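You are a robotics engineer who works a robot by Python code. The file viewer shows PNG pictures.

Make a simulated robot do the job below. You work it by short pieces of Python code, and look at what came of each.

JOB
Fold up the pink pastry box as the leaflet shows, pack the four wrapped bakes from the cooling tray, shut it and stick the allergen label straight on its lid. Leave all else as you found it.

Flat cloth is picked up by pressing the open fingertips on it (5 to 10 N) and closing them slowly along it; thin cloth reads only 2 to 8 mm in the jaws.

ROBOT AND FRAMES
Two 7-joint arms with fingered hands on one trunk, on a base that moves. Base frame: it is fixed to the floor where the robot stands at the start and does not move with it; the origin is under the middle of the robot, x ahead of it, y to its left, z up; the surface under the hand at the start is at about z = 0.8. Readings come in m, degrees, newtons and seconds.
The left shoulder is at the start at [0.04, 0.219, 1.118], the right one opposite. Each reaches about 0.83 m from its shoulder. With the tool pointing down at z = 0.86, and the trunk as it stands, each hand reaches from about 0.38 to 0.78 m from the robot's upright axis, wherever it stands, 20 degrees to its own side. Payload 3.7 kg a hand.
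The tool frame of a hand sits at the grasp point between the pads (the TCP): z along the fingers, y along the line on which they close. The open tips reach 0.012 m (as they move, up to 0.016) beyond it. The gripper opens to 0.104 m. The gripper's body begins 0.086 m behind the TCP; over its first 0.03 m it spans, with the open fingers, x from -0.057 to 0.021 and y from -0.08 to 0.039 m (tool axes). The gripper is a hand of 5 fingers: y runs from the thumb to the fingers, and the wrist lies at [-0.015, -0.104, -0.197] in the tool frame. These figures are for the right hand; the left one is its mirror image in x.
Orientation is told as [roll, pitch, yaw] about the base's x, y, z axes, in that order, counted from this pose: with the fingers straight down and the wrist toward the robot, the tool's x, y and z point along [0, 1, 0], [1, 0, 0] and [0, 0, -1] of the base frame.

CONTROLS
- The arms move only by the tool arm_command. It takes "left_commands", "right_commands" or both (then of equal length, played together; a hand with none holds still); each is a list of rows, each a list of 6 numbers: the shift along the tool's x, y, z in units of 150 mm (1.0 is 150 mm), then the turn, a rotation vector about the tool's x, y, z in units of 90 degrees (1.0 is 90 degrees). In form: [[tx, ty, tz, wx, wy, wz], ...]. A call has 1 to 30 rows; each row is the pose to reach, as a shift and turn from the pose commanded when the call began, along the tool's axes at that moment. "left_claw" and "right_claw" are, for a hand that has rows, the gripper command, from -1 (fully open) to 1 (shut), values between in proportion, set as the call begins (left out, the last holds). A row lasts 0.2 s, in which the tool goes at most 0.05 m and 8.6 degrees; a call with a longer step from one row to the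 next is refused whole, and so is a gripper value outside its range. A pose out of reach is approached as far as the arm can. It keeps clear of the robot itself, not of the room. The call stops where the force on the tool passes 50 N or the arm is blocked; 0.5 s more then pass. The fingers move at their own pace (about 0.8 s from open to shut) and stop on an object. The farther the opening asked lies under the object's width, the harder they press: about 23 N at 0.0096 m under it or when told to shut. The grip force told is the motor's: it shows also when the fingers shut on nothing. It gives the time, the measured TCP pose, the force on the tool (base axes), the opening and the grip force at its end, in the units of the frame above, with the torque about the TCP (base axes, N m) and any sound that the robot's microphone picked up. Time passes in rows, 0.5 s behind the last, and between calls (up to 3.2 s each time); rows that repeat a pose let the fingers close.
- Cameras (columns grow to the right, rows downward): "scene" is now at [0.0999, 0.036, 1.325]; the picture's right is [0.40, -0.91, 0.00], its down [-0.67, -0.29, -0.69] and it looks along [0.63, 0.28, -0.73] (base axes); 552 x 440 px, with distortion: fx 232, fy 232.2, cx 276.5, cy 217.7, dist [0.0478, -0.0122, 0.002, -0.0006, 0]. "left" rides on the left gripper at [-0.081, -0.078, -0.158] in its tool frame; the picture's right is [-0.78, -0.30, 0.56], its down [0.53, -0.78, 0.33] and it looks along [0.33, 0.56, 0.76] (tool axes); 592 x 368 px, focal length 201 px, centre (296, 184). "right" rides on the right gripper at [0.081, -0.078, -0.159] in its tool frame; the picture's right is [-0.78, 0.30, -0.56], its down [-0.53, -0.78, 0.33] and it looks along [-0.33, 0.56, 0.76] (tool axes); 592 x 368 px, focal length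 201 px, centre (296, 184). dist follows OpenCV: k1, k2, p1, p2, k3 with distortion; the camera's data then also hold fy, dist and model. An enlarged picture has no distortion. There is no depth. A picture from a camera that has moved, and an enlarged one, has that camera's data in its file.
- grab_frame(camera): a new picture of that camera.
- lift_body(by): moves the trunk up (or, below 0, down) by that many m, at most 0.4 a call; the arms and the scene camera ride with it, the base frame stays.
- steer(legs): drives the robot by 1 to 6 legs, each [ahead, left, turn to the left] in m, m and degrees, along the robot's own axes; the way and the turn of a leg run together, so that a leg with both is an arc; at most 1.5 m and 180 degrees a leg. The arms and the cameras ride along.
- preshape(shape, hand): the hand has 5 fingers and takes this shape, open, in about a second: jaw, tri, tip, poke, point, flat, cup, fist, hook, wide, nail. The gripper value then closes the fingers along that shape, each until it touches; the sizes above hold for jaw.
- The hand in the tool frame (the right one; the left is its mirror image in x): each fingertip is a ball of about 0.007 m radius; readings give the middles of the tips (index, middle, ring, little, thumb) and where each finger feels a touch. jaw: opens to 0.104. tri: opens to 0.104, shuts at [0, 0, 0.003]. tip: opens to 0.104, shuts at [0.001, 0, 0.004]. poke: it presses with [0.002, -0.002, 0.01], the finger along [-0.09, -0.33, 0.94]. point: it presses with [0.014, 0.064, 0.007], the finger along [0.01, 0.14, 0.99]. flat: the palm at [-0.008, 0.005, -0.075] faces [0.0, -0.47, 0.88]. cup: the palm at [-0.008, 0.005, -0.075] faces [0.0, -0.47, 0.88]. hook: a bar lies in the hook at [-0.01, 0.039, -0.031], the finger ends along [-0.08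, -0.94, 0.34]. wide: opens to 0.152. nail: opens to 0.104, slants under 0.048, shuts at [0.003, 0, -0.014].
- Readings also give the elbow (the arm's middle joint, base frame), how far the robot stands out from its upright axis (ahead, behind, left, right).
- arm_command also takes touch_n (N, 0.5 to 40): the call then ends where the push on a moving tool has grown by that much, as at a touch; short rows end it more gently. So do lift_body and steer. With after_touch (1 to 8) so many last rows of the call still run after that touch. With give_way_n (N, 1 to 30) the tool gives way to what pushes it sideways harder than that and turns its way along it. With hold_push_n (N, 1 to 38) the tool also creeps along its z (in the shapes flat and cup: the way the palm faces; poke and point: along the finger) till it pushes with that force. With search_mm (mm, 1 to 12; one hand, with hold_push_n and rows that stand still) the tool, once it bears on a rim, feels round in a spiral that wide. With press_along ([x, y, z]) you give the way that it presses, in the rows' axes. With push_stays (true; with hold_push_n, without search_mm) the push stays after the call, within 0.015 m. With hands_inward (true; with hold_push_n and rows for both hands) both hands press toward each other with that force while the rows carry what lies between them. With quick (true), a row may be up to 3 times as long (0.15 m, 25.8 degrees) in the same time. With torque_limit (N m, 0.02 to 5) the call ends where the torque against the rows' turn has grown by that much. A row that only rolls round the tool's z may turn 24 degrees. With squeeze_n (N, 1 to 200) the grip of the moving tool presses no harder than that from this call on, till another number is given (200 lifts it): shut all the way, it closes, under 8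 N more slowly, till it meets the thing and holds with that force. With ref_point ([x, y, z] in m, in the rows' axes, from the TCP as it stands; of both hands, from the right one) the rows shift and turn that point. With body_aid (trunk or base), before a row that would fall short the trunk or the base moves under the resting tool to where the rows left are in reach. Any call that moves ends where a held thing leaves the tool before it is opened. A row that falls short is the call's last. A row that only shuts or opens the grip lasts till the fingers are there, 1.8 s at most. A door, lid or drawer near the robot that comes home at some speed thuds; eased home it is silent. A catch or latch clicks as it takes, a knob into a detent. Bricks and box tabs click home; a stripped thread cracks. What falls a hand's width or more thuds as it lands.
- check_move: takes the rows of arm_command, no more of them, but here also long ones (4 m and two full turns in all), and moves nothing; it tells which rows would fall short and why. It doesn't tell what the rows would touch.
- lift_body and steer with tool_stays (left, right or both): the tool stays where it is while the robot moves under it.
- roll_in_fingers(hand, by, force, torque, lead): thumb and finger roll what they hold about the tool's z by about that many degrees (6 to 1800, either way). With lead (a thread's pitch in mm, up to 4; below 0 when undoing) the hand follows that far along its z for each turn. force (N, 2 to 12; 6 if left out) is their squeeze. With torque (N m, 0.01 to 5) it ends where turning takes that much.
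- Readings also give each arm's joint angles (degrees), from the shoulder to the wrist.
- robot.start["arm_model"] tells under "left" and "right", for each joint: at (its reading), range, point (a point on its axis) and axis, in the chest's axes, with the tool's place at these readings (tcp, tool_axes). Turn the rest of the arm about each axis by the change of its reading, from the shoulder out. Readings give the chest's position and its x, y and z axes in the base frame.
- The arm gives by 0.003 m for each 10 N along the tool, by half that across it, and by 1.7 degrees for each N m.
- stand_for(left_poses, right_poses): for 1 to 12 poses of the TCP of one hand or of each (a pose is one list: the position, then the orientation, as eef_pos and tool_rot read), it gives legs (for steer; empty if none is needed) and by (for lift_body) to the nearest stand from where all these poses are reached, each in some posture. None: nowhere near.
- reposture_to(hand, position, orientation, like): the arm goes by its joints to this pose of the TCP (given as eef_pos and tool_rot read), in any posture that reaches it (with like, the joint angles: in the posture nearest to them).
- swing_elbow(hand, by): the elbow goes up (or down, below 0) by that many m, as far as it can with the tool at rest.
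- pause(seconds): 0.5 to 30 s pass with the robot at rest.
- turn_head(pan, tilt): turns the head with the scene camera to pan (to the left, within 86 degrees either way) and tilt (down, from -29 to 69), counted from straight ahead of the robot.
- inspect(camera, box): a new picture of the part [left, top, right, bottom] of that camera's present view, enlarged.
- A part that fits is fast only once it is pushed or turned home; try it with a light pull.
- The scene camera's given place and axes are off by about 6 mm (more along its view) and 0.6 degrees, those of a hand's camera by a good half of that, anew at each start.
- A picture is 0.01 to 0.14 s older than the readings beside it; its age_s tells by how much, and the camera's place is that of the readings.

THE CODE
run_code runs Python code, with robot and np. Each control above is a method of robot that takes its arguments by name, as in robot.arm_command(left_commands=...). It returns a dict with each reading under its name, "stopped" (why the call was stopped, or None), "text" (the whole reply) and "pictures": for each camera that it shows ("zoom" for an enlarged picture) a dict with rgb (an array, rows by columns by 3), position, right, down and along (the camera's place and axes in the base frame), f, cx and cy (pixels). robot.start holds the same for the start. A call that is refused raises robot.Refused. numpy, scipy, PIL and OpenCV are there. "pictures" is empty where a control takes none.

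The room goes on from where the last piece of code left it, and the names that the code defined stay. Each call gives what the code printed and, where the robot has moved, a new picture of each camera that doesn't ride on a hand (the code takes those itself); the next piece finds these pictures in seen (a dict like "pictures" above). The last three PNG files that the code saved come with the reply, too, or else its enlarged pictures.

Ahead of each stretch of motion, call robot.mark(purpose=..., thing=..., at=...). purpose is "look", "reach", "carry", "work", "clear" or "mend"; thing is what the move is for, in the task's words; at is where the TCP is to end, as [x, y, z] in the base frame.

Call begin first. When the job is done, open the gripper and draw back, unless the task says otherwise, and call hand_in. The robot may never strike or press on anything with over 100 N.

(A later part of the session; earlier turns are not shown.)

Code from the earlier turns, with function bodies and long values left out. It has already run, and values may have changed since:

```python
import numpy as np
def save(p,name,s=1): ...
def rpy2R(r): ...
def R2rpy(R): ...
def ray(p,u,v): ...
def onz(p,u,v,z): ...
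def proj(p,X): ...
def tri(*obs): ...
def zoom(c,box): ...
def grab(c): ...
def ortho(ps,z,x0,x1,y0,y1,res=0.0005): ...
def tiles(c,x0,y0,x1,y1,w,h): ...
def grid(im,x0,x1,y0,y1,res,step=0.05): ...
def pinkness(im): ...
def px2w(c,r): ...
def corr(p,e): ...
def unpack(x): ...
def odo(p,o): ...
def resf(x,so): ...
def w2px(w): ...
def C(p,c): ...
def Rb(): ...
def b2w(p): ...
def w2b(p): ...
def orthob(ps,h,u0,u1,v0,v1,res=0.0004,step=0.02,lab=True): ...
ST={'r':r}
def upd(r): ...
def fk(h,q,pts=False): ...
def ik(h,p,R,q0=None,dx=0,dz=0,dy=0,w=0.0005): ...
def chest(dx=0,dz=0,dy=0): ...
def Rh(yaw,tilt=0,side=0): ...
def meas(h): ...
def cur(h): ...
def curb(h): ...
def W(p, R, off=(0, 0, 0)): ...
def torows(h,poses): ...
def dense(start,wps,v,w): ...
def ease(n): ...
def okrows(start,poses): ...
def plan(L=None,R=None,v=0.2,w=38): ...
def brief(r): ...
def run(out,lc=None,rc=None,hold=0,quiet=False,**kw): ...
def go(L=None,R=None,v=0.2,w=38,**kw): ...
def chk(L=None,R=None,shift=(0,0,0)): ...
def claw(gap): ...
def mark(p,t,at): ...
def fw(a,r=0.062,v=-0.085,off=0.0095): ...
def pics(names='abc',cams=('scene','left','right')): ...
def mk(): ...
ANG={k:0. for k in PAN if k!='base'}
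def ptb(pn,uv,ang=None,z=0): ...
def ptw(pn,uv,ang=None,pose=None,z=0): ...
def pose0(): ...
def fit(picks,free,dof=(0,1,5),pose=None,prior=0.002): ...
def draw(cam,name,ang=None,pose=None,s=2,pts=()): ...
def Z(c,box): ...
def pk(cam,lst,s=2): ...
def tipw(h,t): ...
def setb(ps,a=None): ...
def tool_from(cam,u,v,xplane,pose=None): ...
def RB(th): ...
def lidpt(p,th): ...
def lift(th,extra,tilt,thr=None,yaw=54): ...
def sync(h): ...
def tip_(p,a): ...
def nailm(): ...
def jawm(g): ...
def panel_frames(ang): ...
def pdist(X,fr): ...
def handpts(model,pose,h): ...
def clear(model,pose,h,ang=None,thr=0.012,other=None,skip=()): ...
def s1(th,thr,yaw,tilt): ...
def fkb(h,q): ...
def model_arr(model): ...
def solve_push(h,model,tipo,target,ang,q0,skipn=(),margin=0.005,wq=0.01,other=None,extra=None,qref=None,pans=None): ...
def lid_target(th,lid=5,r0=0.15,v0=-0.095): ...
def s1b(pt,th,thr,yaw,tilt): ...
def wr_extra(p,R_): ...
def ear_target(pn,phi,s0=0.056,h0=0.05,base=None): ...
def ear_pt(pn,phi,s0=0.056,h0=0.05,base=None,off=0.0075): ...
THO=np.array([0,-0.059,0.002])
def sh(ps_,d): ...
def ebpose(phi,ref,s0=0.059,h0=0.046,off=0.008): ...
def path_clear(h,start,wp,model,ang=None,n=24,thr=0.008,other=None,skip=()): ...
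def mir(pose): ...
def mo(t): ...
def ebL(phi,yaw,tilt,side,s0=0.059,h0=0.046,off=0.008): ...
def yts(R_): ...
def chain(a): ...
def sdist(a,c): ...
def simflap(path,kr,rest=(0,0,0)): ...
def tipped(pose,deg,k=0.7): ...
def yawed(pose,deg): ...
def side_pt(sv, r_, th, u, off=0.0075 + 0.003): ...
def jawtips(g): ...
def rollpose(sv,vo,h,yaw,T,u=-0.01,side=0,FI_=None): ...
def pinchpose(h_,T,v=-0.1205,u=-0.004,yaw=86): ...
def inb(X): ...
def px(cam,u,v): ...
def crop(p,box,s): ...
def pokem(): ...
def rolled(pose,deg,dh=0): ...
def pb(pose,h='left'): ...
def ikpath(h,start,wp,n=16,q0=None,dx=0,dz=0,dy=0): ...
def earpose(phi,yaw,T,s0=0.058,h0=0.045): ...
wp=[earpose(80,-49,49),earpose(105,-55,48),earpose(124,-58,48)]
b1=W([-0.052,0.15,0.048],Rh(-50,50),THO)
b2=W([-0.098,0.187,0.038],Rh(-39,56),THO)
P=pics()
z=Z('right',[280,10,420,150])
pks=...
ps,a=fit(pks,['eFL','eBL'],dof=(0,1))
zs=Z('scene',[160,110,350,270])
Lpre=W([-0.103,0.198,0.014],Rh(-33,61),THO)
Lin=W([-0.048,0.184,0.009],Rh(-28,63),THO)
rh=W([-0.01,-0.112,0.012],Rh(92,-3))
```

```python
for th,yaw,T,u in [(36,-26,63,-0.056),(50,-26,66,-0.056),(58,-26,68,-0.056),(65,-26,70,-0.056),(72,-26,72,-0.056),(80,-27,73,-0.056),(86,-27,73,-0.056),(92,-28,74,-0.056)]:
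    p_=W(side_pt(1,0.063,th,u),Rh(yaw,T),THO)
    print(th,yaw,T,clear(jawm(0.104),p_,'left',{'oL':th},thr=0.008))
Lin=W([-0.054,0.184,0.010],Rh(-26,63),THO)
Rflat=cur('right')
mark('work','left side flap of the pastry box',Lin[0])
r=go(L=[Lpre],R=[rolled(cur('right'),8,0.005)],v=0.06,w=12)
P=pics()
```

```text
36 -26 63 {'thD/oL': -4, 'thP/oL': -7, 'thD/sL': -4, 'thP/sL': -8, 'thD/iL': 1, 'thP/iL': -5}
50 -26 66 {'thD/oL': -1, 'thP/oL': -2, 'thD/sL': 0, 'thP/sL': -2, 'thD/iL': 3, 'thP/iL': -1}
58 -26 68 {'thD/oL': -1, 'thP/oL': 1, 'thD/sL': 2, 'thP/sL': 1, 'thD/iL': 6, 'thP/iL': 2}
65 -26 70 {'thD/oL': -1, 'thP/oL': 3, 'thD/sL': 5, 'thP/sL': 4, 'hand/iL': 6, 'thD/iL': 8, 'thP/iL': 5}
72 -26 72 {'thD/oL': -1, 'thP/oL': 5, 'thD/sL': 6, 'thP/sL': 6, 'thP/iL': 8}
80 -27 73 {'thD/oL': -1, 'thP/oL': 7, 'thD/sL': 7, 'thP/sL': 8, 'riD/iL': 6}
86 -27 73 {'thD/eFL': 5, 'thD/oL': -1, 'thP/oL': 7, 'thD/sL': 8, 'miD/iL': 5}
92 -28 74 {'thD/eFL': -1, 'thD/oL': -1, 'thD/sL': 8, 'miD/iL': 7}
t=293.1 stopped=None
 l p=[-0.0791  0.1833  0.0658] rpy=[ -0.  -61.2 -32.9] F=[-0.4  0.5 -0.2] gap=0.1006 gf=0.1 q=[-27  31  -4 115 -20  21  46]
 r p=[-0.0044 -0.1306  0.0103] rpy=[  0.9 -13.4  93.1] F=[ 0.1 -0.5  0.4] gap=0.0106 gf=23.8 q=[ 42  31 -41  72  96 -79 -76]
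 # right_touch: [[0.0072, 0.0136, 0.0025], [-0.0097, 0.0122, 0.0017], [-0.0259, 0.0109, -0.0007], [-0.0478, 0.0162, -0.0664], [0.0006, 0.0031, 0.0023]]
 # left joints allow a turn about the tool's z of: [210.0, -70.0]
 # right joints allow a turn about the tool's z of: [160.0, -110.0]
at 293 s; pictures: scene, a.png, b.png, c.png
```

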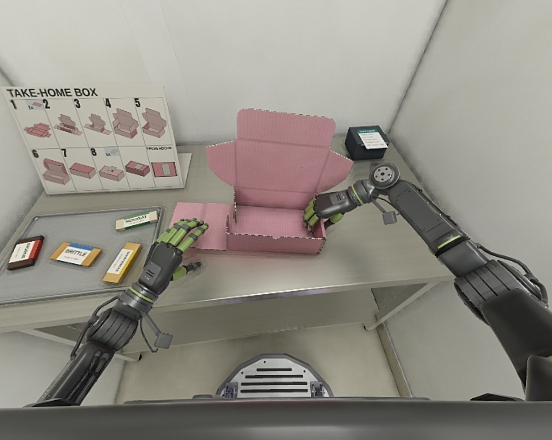

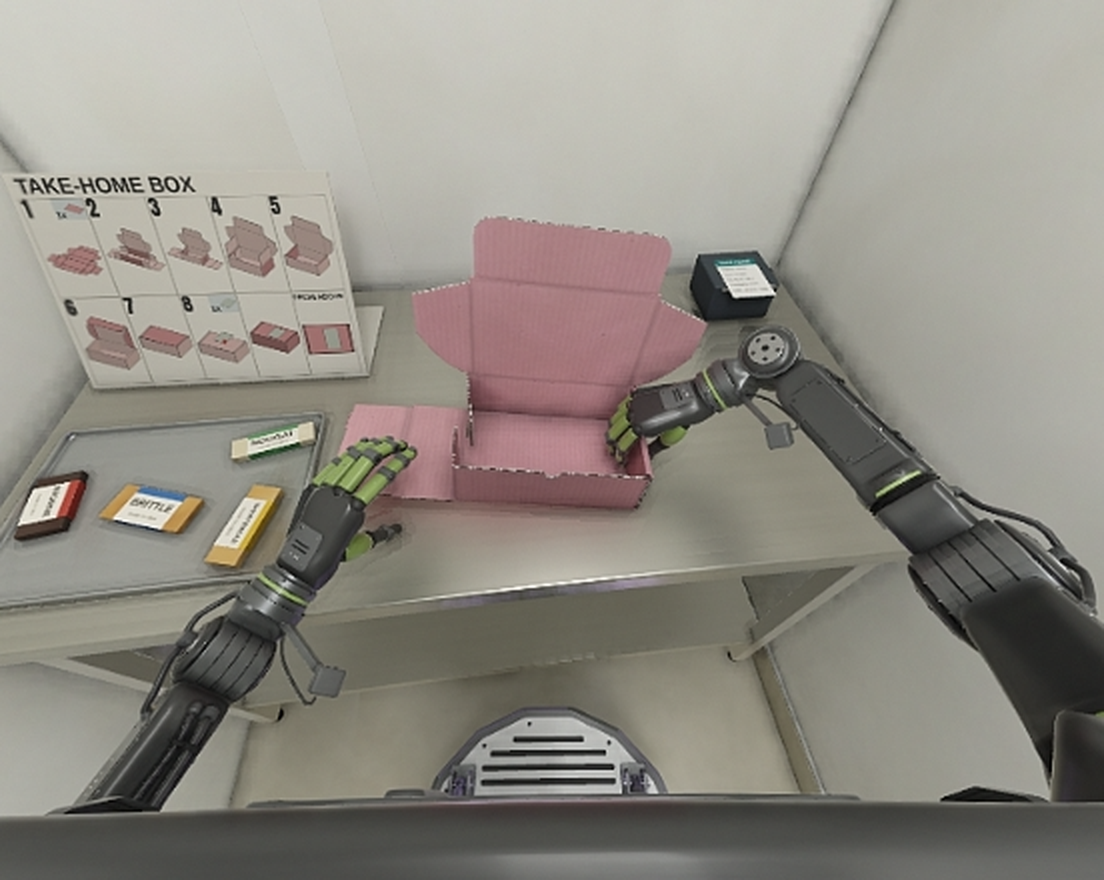

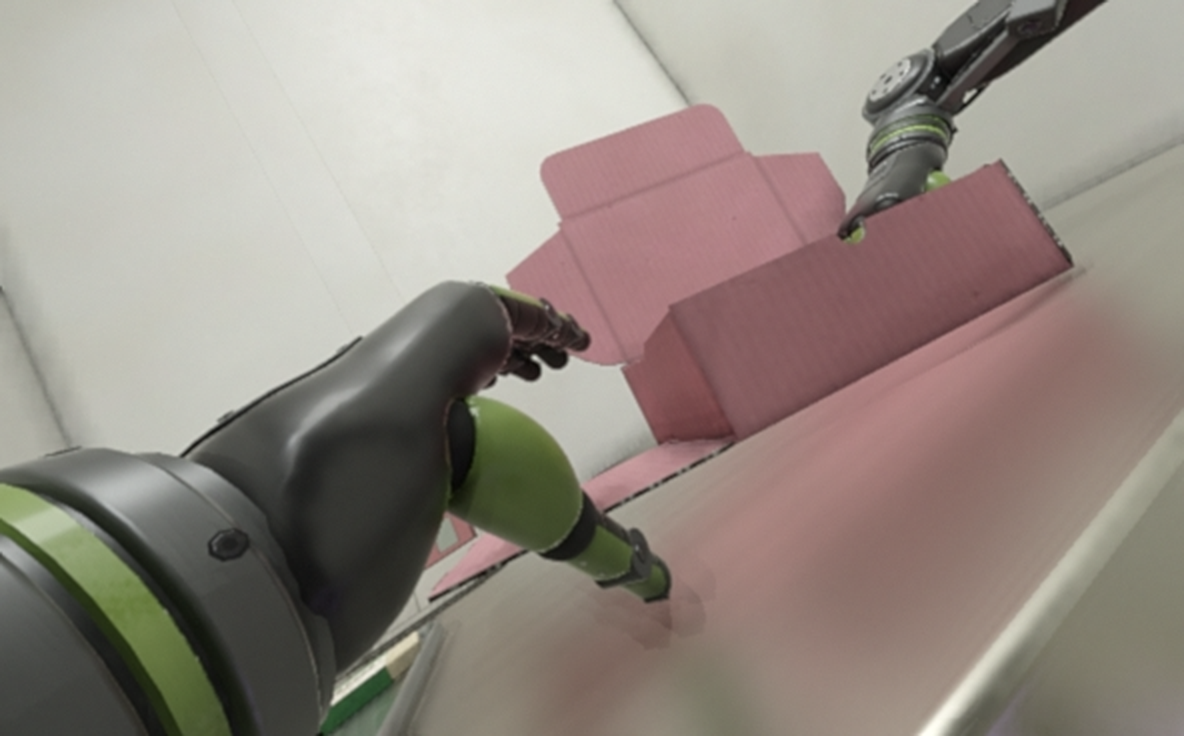

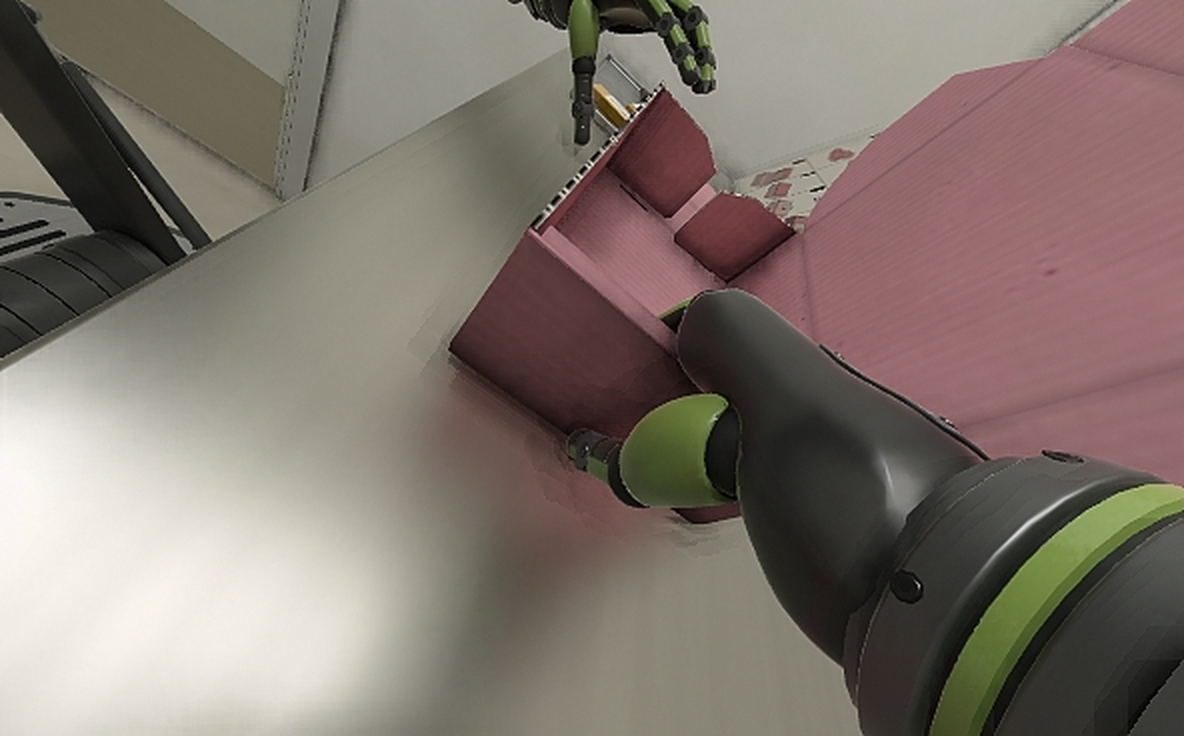

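```python
mark('reach','left side flap of the pastry box',Lin[0])
r=go(L=[Lin],v=0.1)
r1=W([-0.006,-0.123,0.019],Rh(92.5,7));r2=W([-0.009,-0.114,0.021],Rh(92,-3))
mark('work','floor of the pastry box (hold down)',W([-0.009,-0.114,0.012],Rh(92,-3))[0])
r=go(R=[r1,r2],v=0.03,w=16,rc=-1)
P=pics()
```

```text
t=294.7 stopped=None
 l p=[-0.03    0.1736  0.0625] rpy=[  0.4 -62.9 -26.6] F=[-1.6 -0.6  0.2] gap=0.1006 gf=0.0 q=[-19  23  -6 110 -22  16  42]
 r p=[-0.0042 -0.1302  0.0104] rpy=[  0.9 -13.5  93.1] F=[-0.  -0.7  0.4] gap=0.0106 gf=23.4 q=[ 42  31 -41  72  96 -79 -76]
 # right_touch: [[0.0075, 0.0129, 0.0031], [-0.0102, 0.0121, 0.0018], [-0.0257, 0.0104, -0.001], -, [0.001, 0.0029, 0.0016]]
 # left joints allow a turn about the tool's z of: [220.0, -50.0]
t=296.5 stopped=None
 l p=[-0.0301  0.1737  0.0624] rpy=[  0.4 -62.9 -26.6] F=[-0.8 -0.3 -0.1] gap=0.1006 gf=0.0 q=[-19  23  -6 110 -22  17  42]
 r p=[-0.011  -0.1148  0.0197] rpy=[ 0.   3.  91.8] F=[-0.8 -0.1 -0.2] gap=0.0976 gf=0.1 q=[ 48  30 -51  83  81 -79 -58]
 # right joints allow a turn about the tool's z of: [140.0, -130.0]
at 298 s; pictures: scene, a.png, b.png, c.png
```

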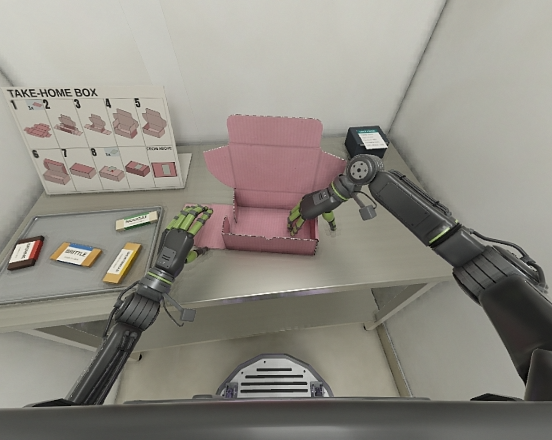

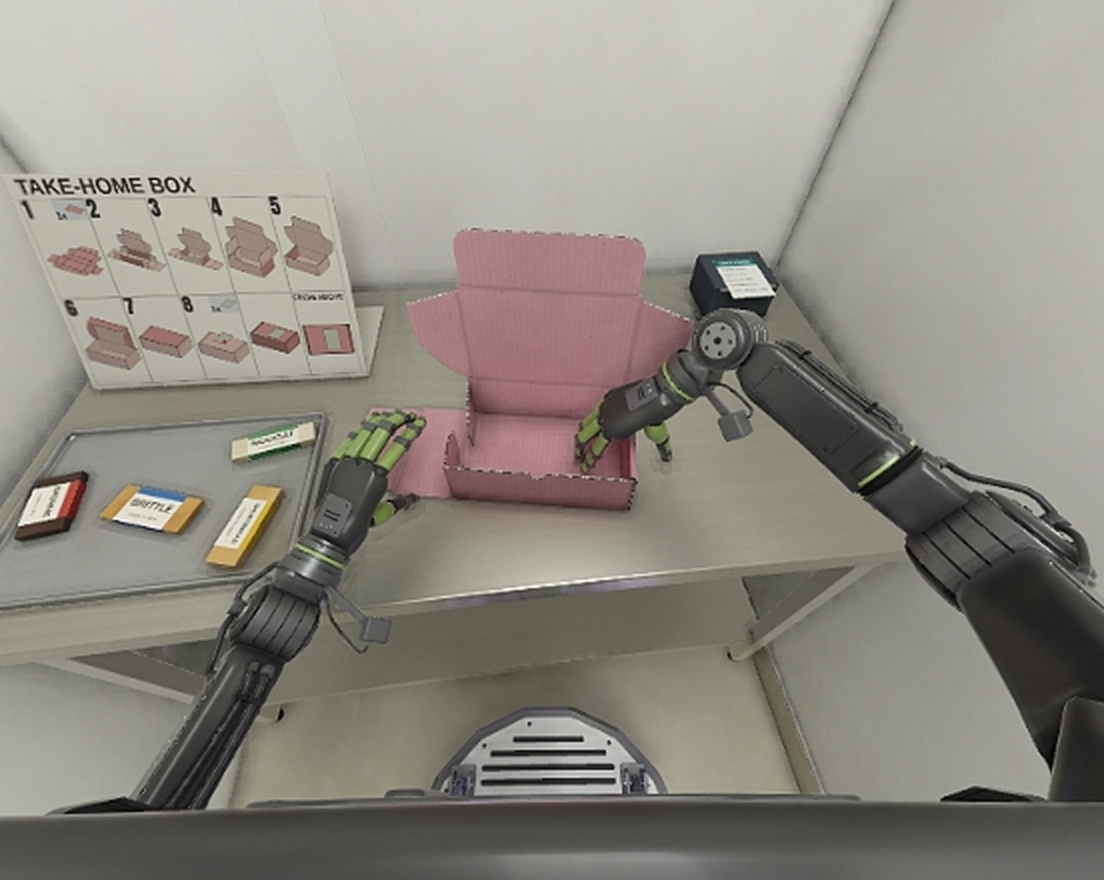

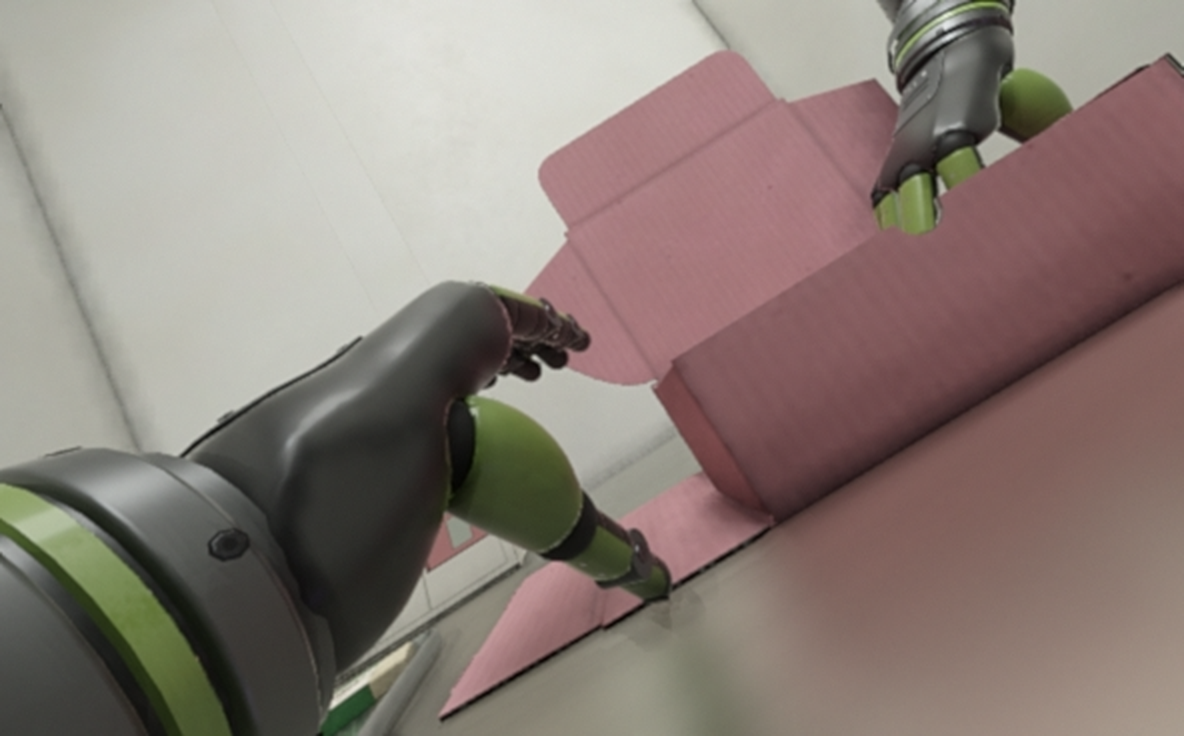

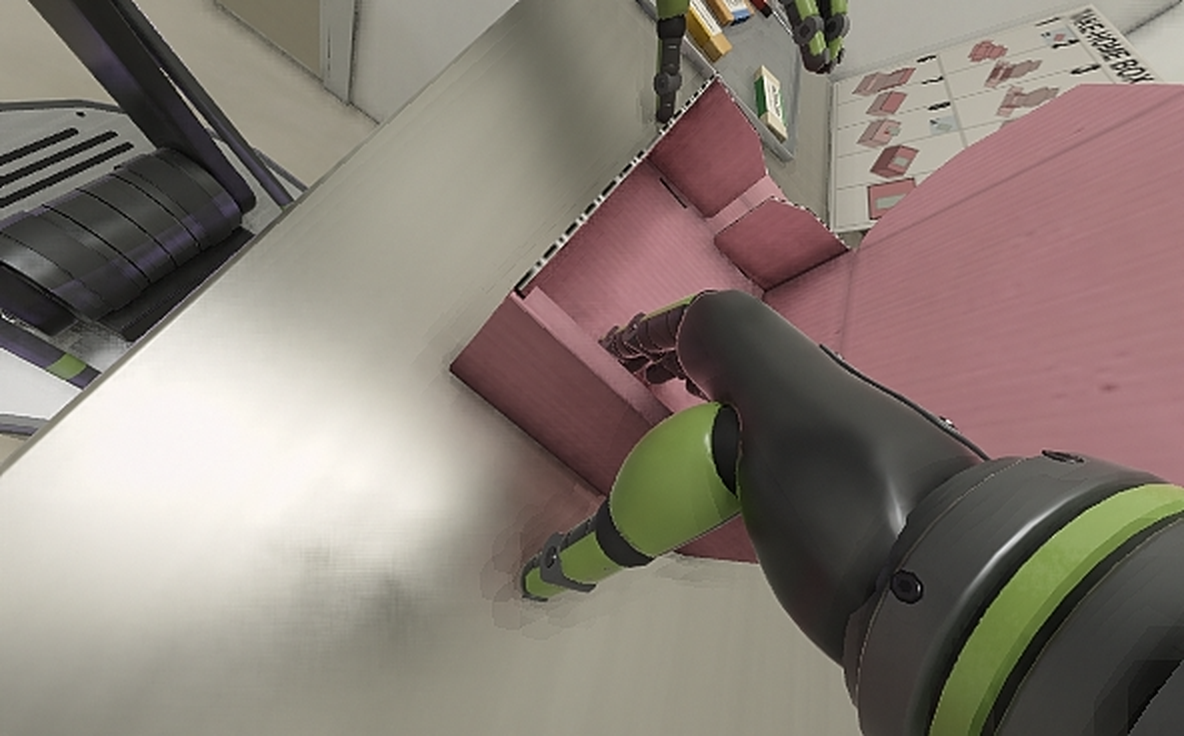

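```python
zs=Z('scene',[160,100,350,260]);save(zs,'a.png',2)
print(ST['r']['text'][-600:])
```

```text
rtips: [[0.0056, 0.0566, 0.0019], [-0.0108, 0.0582, 0.0049], [-0.0268, 0.0592, -0.0003], [-0.0421, 0.0549, -0.0174], [0.0006, -0.0601, 0.0021]]
right_joint angles: [48.0, 30.4, -50.7, 83.0, 81.3, -79.0, -57.6]
right_elbow: [0.3087, -0.0612, 1.0019]
right joints allow a turn about the tool's z of: [140.0, -130.0]
trunk travel left (down, up): [-0.415, 0.056]
robot x, y, heading: [0.0087, 0.2687, 7.1]
stands out: [0.552, 0.333, 0.407, 0.446]
chest position: [0.0103, 0.2699, 1.1786]
chest axes: [[0.9924, 0.1229, -0.0012], [-0.1229, 0.9924, 0.0], [0.0012, 0.0002, 1.0]]
head pan, tilt: [-0.1, 52.0]
at 300 s; pictures: a.png
```

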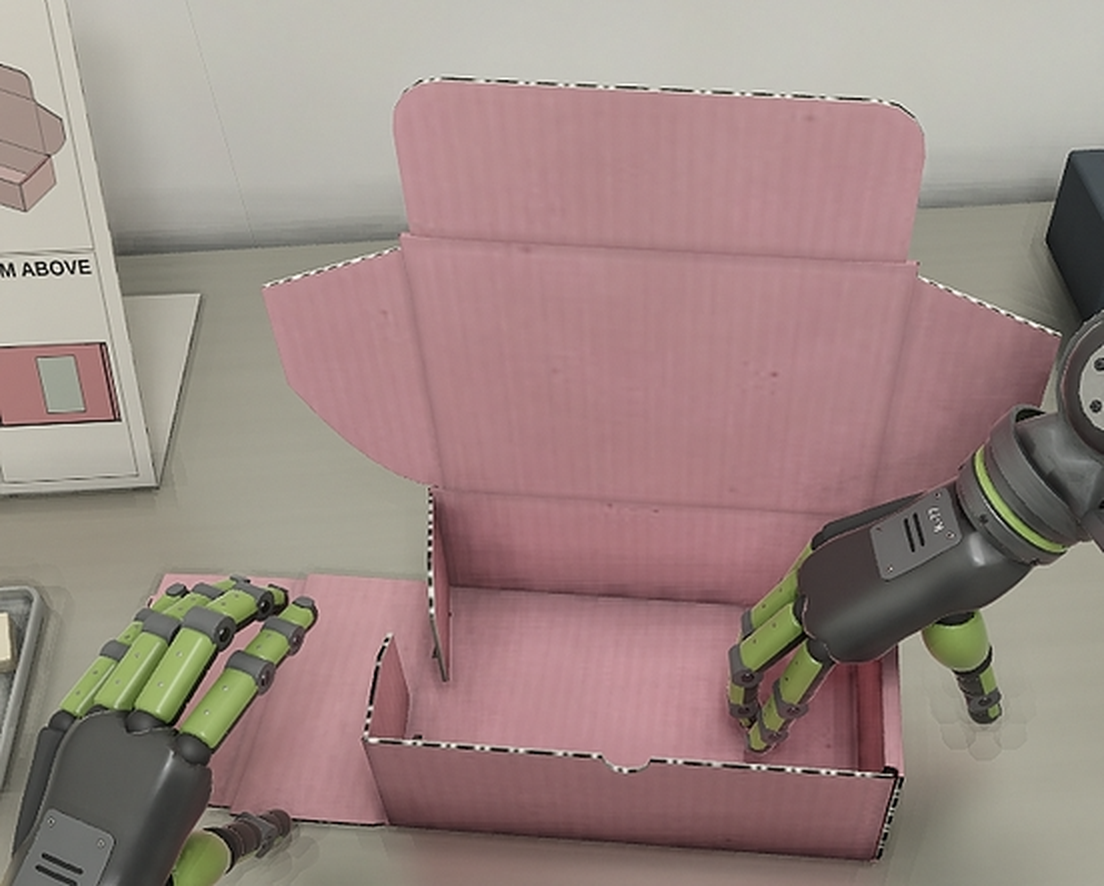

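```python
pks=pk(zs,[(365,738,'F',(-0.157,0.1205)),(890,775,'F',(-0.157,-0.1205)),(628,769,'F',(-0.147,0)),(388,822,'oL',(-0.08,0.124)),(163,575,'iL',(0.073,0.285)),(402,235,'lid',(0.31,0.1125)),(917,264,'lid',(0.31,-0.1125)),(431,488,'B',(0.157,0.1205)),(263,289,'wL',(0.28,0.181)),(389,637,'eFL',(-0.139,0.195))])
pks+=pk(P['l'],[(672,360,'F',(-0.157,0.1205)),(772,521,'oL',(-0.08,0.124)),(441,719,'iL',(-0.073,0.285)),(603,627,'oL',(-0.08,0.202))])
pks+=pk(P['r'],[(716,77,'F',(-0.157,0.1205)),(518,292,'F',(-0.157,-0.1205)),(852,251,'B',(0.157,0.1205))])
ps,a=fit(pks,['F','B','lid','eFL','wL'])
print(w2b(ps[:3]))
setb(ps,a)
draw(zs,'a.png');draw(P['l'],'b.png');draw(P['r'],'c.png')
sync('left');sync('right');print(pb(cur('left')),pb(cur('right')))
print(w2b(tipw('left',THO)))
```

```text
pose [0.5031 0.3367 0.8035 0.     0.     2.4509] {'F': 87.7, 'B': 89.5, 'lid': -2.4, 'eFL': 84.0, 'wL': 1.3} res mm [2.3 2.8 1.2 2.4 1.6 0.7 0.9 3.1 0.3 0.3 0.2 2.5 2.5 1.6 2.5 3.  3. ]
[0.0141 0.0008 0.    ]
(array([-0.0659,  0.1656,  0.0632]), array([-19.8,  62.9,   0.4])) (array([-0.0092, -0.1166,  0.0205]), array([98.6, -3. , -0. ]))
[-0.0881  0.1749  0.009 ]
at 302 s; pictures: scene, a.png, b.png, c.png
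```

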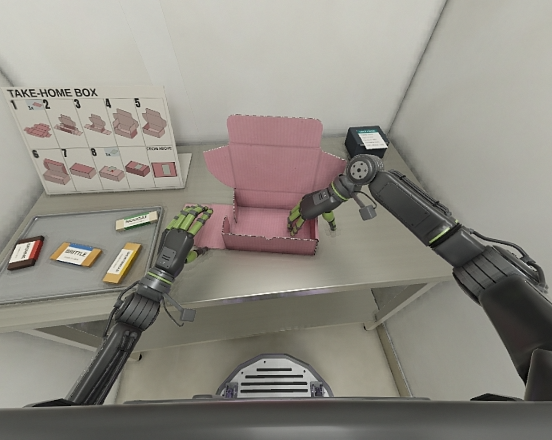

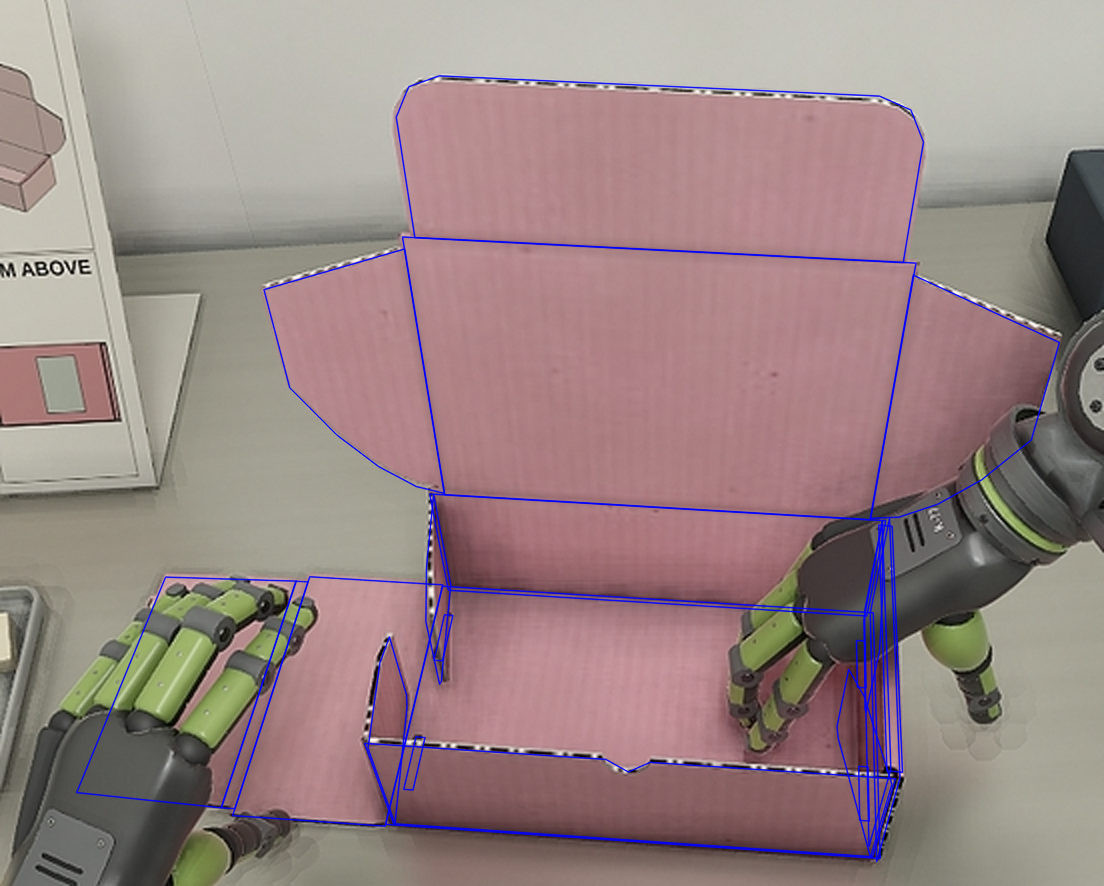

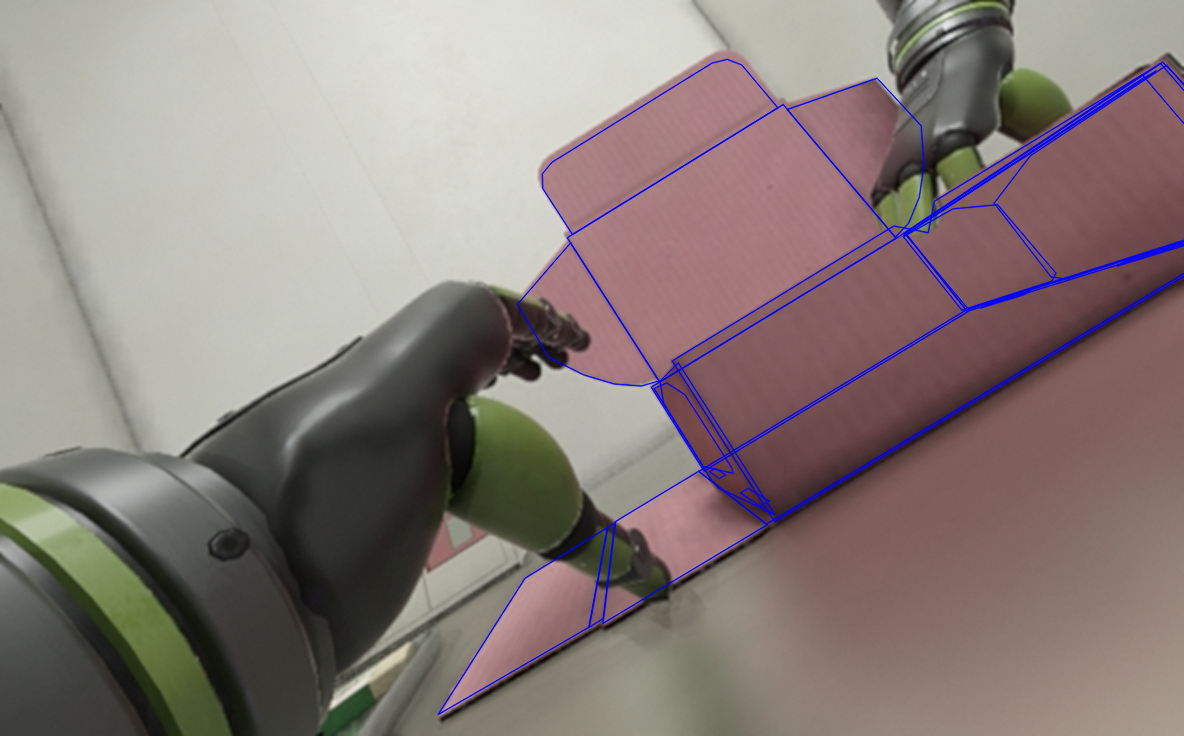

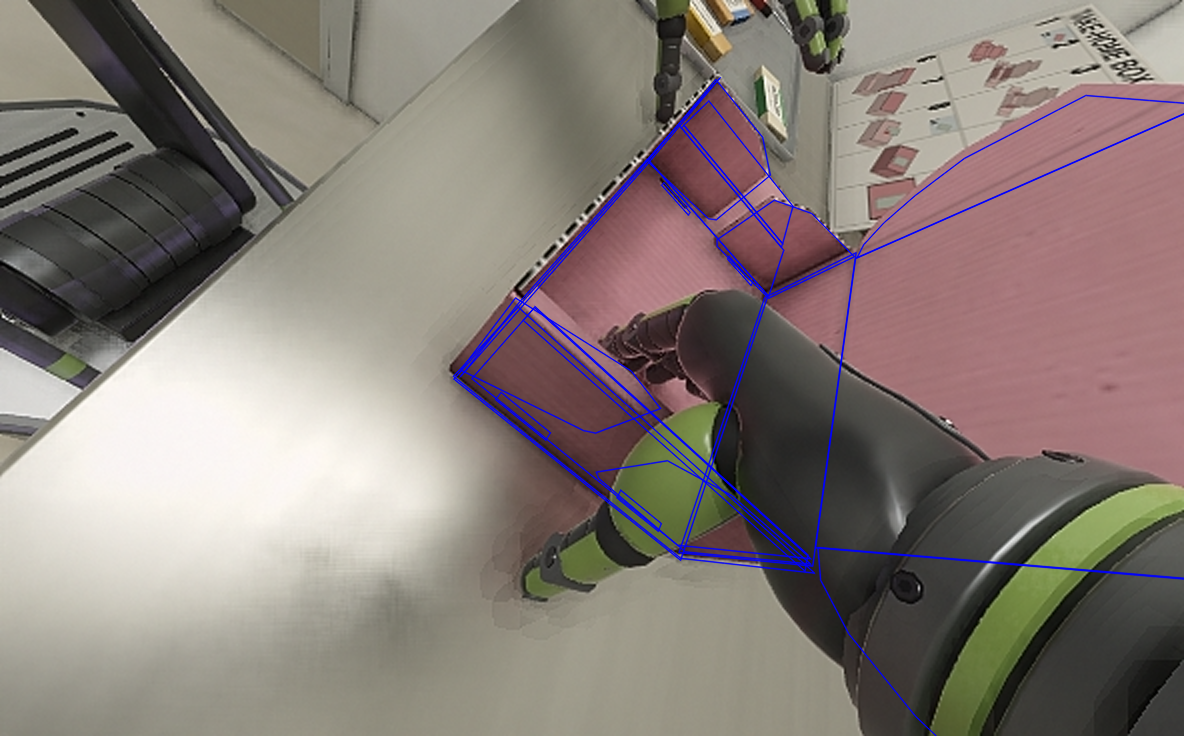

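```python
for th,yaw,T,u in [(33,-22,78,-0.052),(42,-22,78,-0.052),(50,-23,77,-0.053),(58,-24,76,-0.054),(65,-25,75,-0.055),(72,-26,74,-0.056),(80,-27,74,-0.056),(86,-27,74,-0.056),(92,-28,74,-0.056)]:
    p_=W(side_pt(1,0.061,th,u),Rh(yaw,T),THO)
    print(th,yaw,T,side_pt(1,0.061,th,u),clear(jawm(0.104),p_,'left',{'oL':th},thr=0.008),np.round(ik('left',*p_)[0]))
Lw=W([-0.099,0.18,0.024],Rh(-18,78),THO)
print(clear(jawm(0.104),Lw,'left',thr=0.02))
Rp=W([-0.006,-0.1205,0.011],Rh(91.5,5))
Rp2=W([-0.006,-0.1255,0.008],Rh(92.5,5.6))
print(clear(jawm(0.012),Rp,'right',thr=0.01))
chk(L=[Lw],R=[Rp])
q,e,ed,J=ik('left',*Lw);print(np.round([w2b(j) for j in J],3))
```

```text
33 -22 78 [-0.052   0.1801  0.0242] {'thD/oL': -1, 'thP/oL': -5, 'thD/sL': 2, 'thP/sL': -3, 'thD/iL': 7, 'thP/iL': 0, 'wrist/table': 5} [-12.  17.  -3.  96. -17.  39.  37.]
42 -22 78 [-0.052   0.1754  0.0326] {'thD/oL': -1, 'thP/oL': -2, 'thD/sL': 3, 'thP/sL': -1, 'thP/iL': 2} [-12.  17.  -3.  98. -18.  37.  38.]
50 -23 77 [-0.053   0.1701  0.0394] {'thD/oL': -1, 'thP/oL': 0, 'thD/sL': 4, 'thP/sL': 1, 'thP/iL': 3} [-12.  18.  -4. 100. -18.  34.  39.]
58 -24 76 [-0.054   0.164   0.0455] {'thD/oL': -1, 'thP/oL': 2, 'thD/sL': 5, 'thP/sL': 3, 'thP/iL': 5} [-12.  19.  -5. 102. -19.  32.  41.]
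65 -25 75 [-0.055   0.1579  0.05  ] {'thD/oL': -1, 'thP/oL': 4, 'thD/sL': 7, 'thP/sL': 5, 'thP/iL': 8} [-12.  21.  -6. 104. -19.  30.  42.]
72 -26 74 [-0.056   0.1514  0.0537] {'thD/oL': -1, 'thP/oL': 5, 'thD/sL': 8, 'thP/sL': 7} [-12.  22.  -7. 105. -20.  27.  43.]
80 -27 74 [-0.056   0.1435  0.057 ] {'thD/oL': -1, 'thP/oL': 7, 'riD/iL': 5} [-11.  22.  -8. 106. -20.  27.  43.]
86 -27 74 [-0.056   0.1372  0.0587] {'thD/eFL': 4, 'thD/oL': -1, 'thP/oL': 7, 'miD/iL': 4} [-11.  22.  -9. 106. -20.  26.  43.]
92 -28 74 [-0.056   0.1309  0.0598] {'thD/eFL': -2, 'thD/oL': -1, 'ixD/iL': 7, 'miD/iL': 5} [-11.  22. -10. 107. -20.  26.  43.]
{'cuff/table': 12, 'wrist/table': 4, 'cam/table': 13, 'thD/table': 19}
{'thD/base': 3, 'ixD/base': 0, 'miD/base': 0, 'riD/base': 4, 'handI/eFR': 9, 'ixD/eFR': -9, 'ixP/eFR': 2, 'miD/eFR': 2, 'miP/eFR': 8, 'handL/eBR': 10, 'thD/eBR': 8, 'miD/eBR': 3, 'riD/eBR': 3, 'liD/eBR': 3, 'hand/oR': 7, 'handI/oR': 8, 'handL/oR': 8, 'thD/oR': 0, 'thP/oR': 7, 'thenar/oR': 5, 'ixD/oR': 7, 'miD/oR': 8, 'riD/oR': 8, 'liD/oR': 7, 'hand/sR': 3, 'handI/sR': 4, 'handL/sR': 5, 'thenar/sR': 6, 'hand/iR': 3, 'handI/iR': 4, 'handL/iR': 5, 'thD/iR': 7, 'ixD/iR': 0, 'miD/iR': 1, 'riD/iR': 1, 'liD/iR': 0, 'thD/table': 2, 'ixD/table': 3, 'miD/table': 3, 'riD/table': 7}
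every row is in reach
left fingertips at the last pose, as now bent (base frame): [[0.419, 0.5, 0.943], [0.425, 0.516, 0.943], [0.426, 0.533, 0.943], [0.411, 0.553, 0.945], [0.397, 0.512, 0.828]]
right fingertips at the last pose, as now bent (base frame): [[0.492, 0.272, 0.816], [0.509, 0.275, 0.815], [0.525, 0.277, 0.819], [0.54, 0.272, 0.837], [0.507, 0.156, 0.807]]
[[-0.47   0.106  0.376]
 [-0.475  0.174  0.376]
 [-0.511  0.194  0.29 ]
 [-0.575  0.241  0.082]
 [-0.486  0.249  0.049]
 [-0.289  0.257  0.021]
 [-0.241  0.242  0.044]]
at 304 s; pictures: scene
```

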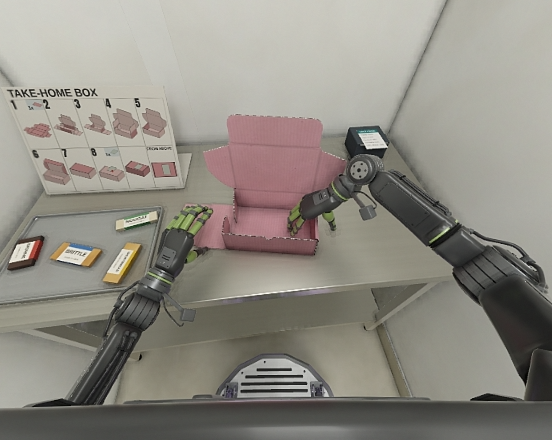

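```python
Lw=W([-0.102,0.18,0.028],Rh(-19,73),THO)
Rp=W([-0.006,-0.1235,0.0105],Rh(92,5.6))
mark('mend','right wall of the pastry box',Rp[0])
r=go(L=[Lw],R=[Rp],v=0.05,w=20,rc=claw(0.04),quiet=True)
r=run({'right':[cur('right')]*6},rc=1,squeeze_n=200)
P=pics()
```

```text
t=306.8 stopped=None
 l p=[-0.0865  0.1751  0.0856] rpy=[ -1.1 -72.9 -17.4] F=[ 0.2  0.7 -0.2] gap=0.1006 gf=0.0 q=[-23  16   0 109 -20  30  37]
 r p=[-0.006  -0.1252  0.0102] rpy=[ 0.1 -5.5 92.2] F=[-0.3  0.2  0. ] gap=0.0148 gf=22.9 q=[ 42  33 -45  83  86 -73 -60]
 # left_mean force: [0.12, -0.01, -0.06]
 # right_mean force: [0.06, 0.18, 0.17]
 # right_touch: [[0.0058, 0.0088, 0.0018], [-0.0115, 0.007, 0.0027], [-0.027, 0.007, -0.0004], -, [0.0011, -0.0008, 0.0]]
 # right joints allow a turn about the tool's z of: [150.0, -130.0]
at 307 s; pictures: scene, a.png, b.png, c.png
```

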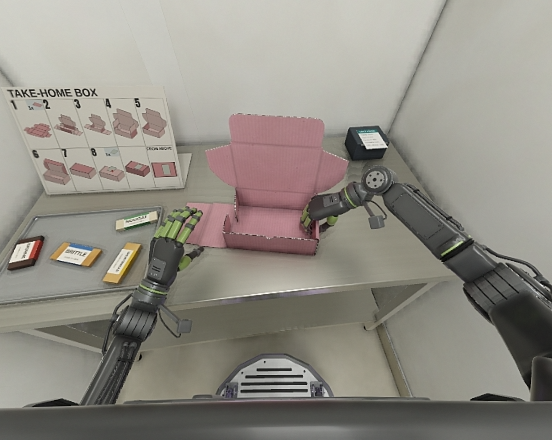

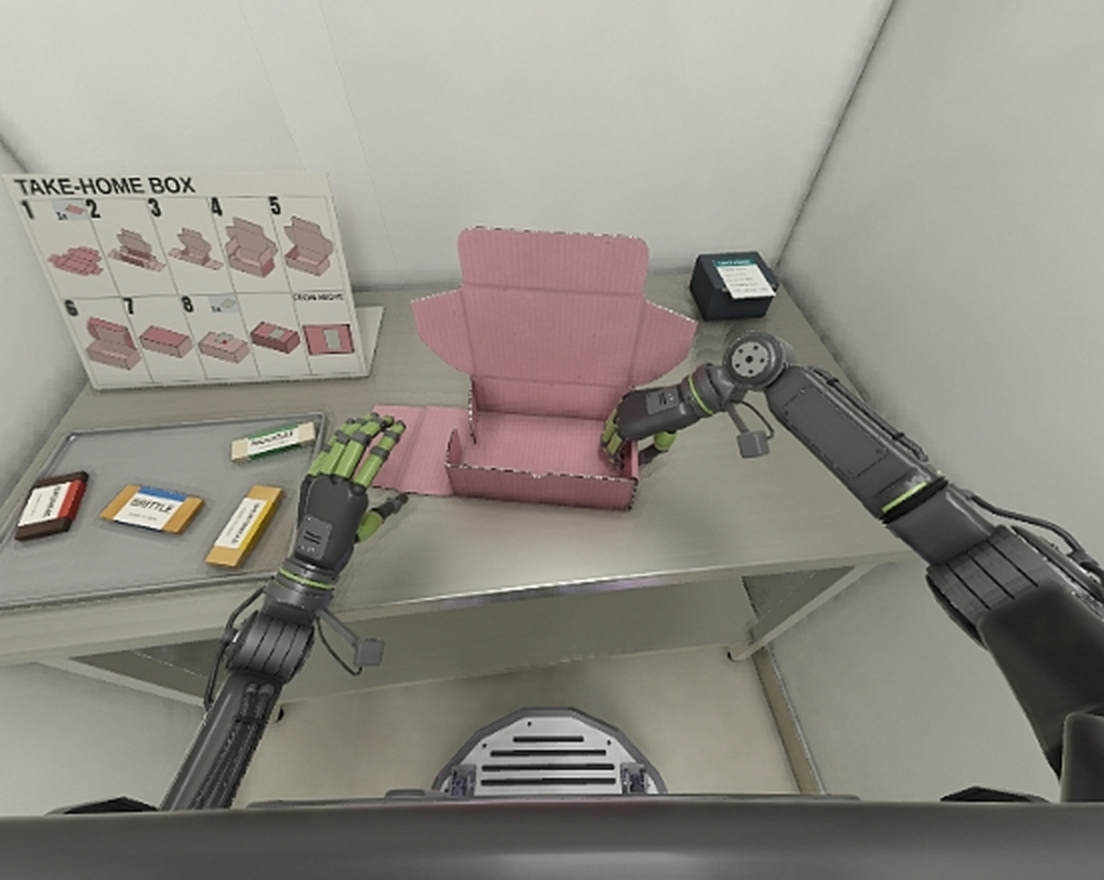

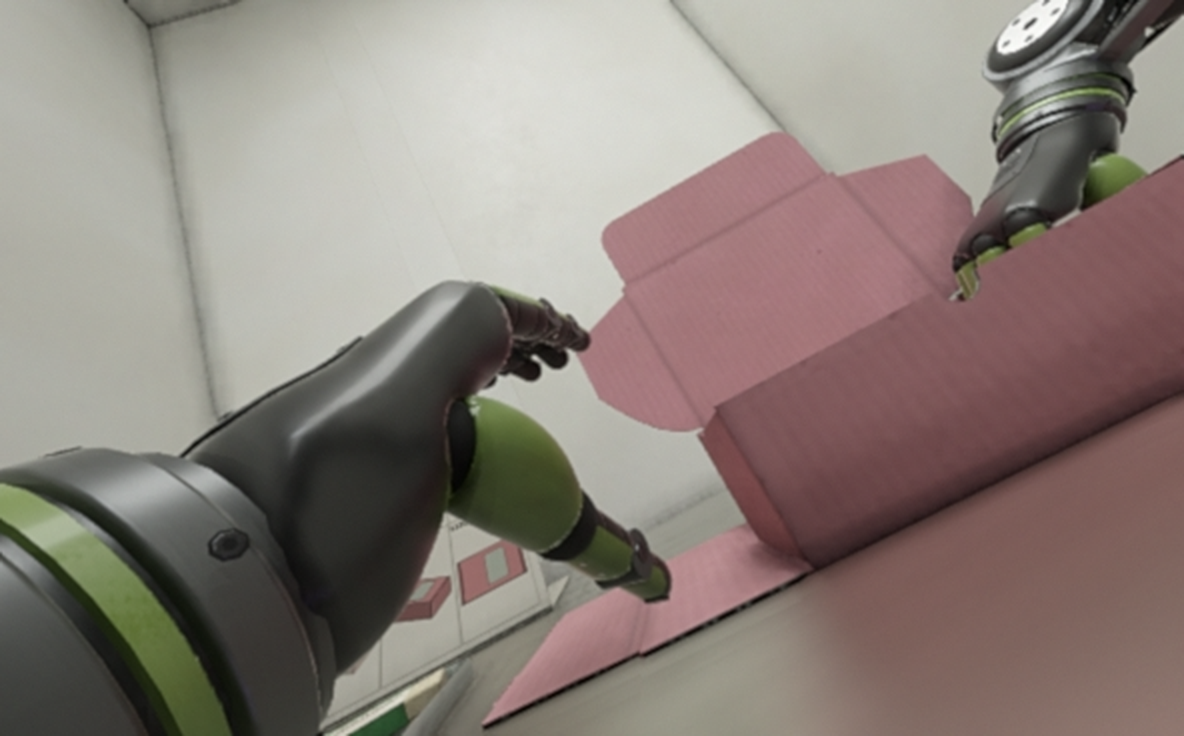

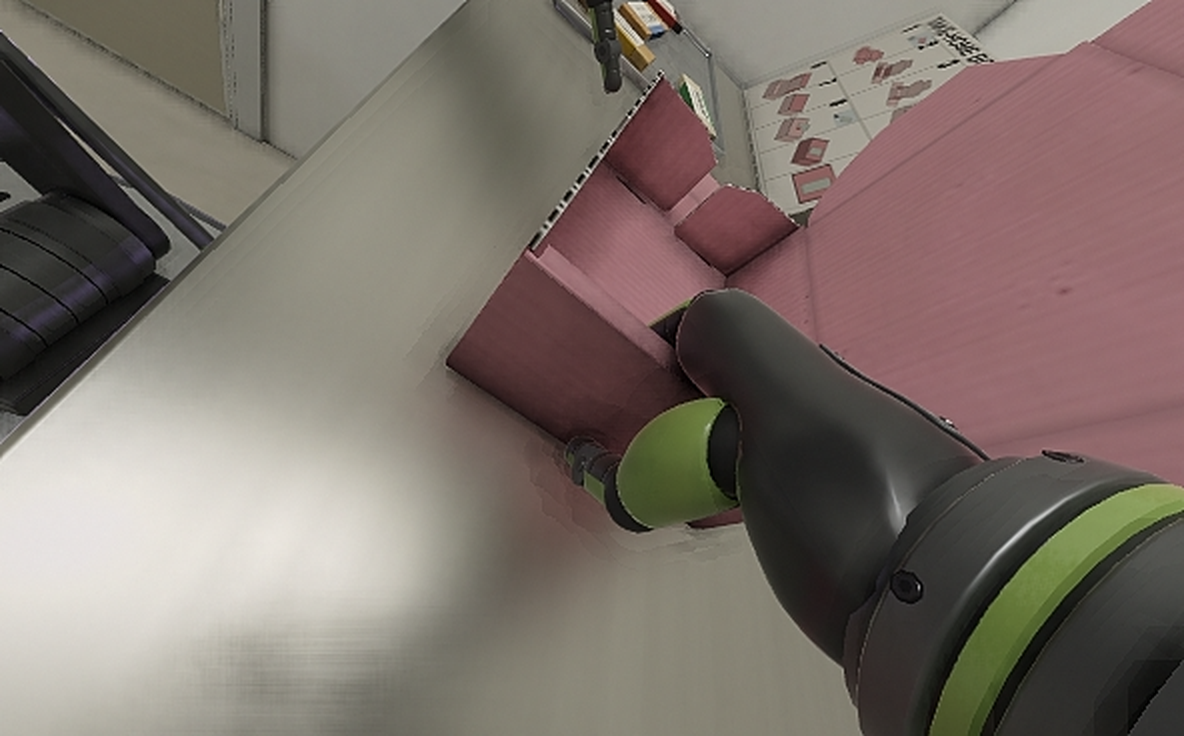

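```python
sync('right');sync('left')
Rflat=cur('right')
T1=rolled(Rflat,12,0.0025);T2=yawed(rolled(Rflat,14,0.003),5)
chk(R=[T1,T2])
mark('mend','pastry box (tip it for the left flap)',T2[0])
r=go(R=[T1,T2],v=0.05,w=11)
P=pics()
```

```text
every row is in reach
right fingertips at the last pose, as now bent (base frame): [[0.496, 0.222, 0.819], [0.512, 0.224, 0.817], [0.527, 0.226, 0.82], [0.543, 0.225, 0.833], [0.503, 0.204, 0.815]]
t=308.9 stopped=None
 l p=[-0.0864  0.1749  0.0856] rpy=[ -1.1 -72.9 -17.4] F=[ 0.2 -0.2  0.8] gap=0.1006 gf=0.1 q=[-23  16   0 109 -20  30  37]
 r p=[-0.0055 -0.1278  0.013 ] rpy=[ -0.4 -19.4  97.3] F=[-0.1 -0.6 -0.3] gap=0.0093 gf=23.3 q=[ 38  32 -38  74 100 -76 -78]
 # right_touch: [[0.0066, 0.0092, 0.0015], [-0.0104, 0.005, 0.003], [-0.0258, 0.0029, -0.0024], -, [0.0009, -0.0009, 0.0023]]
 # right joints allow a turn about the tool's z of: [160.0, -110.0]
at 309 s; pictures: scene, a.png, b.png, c.png
```

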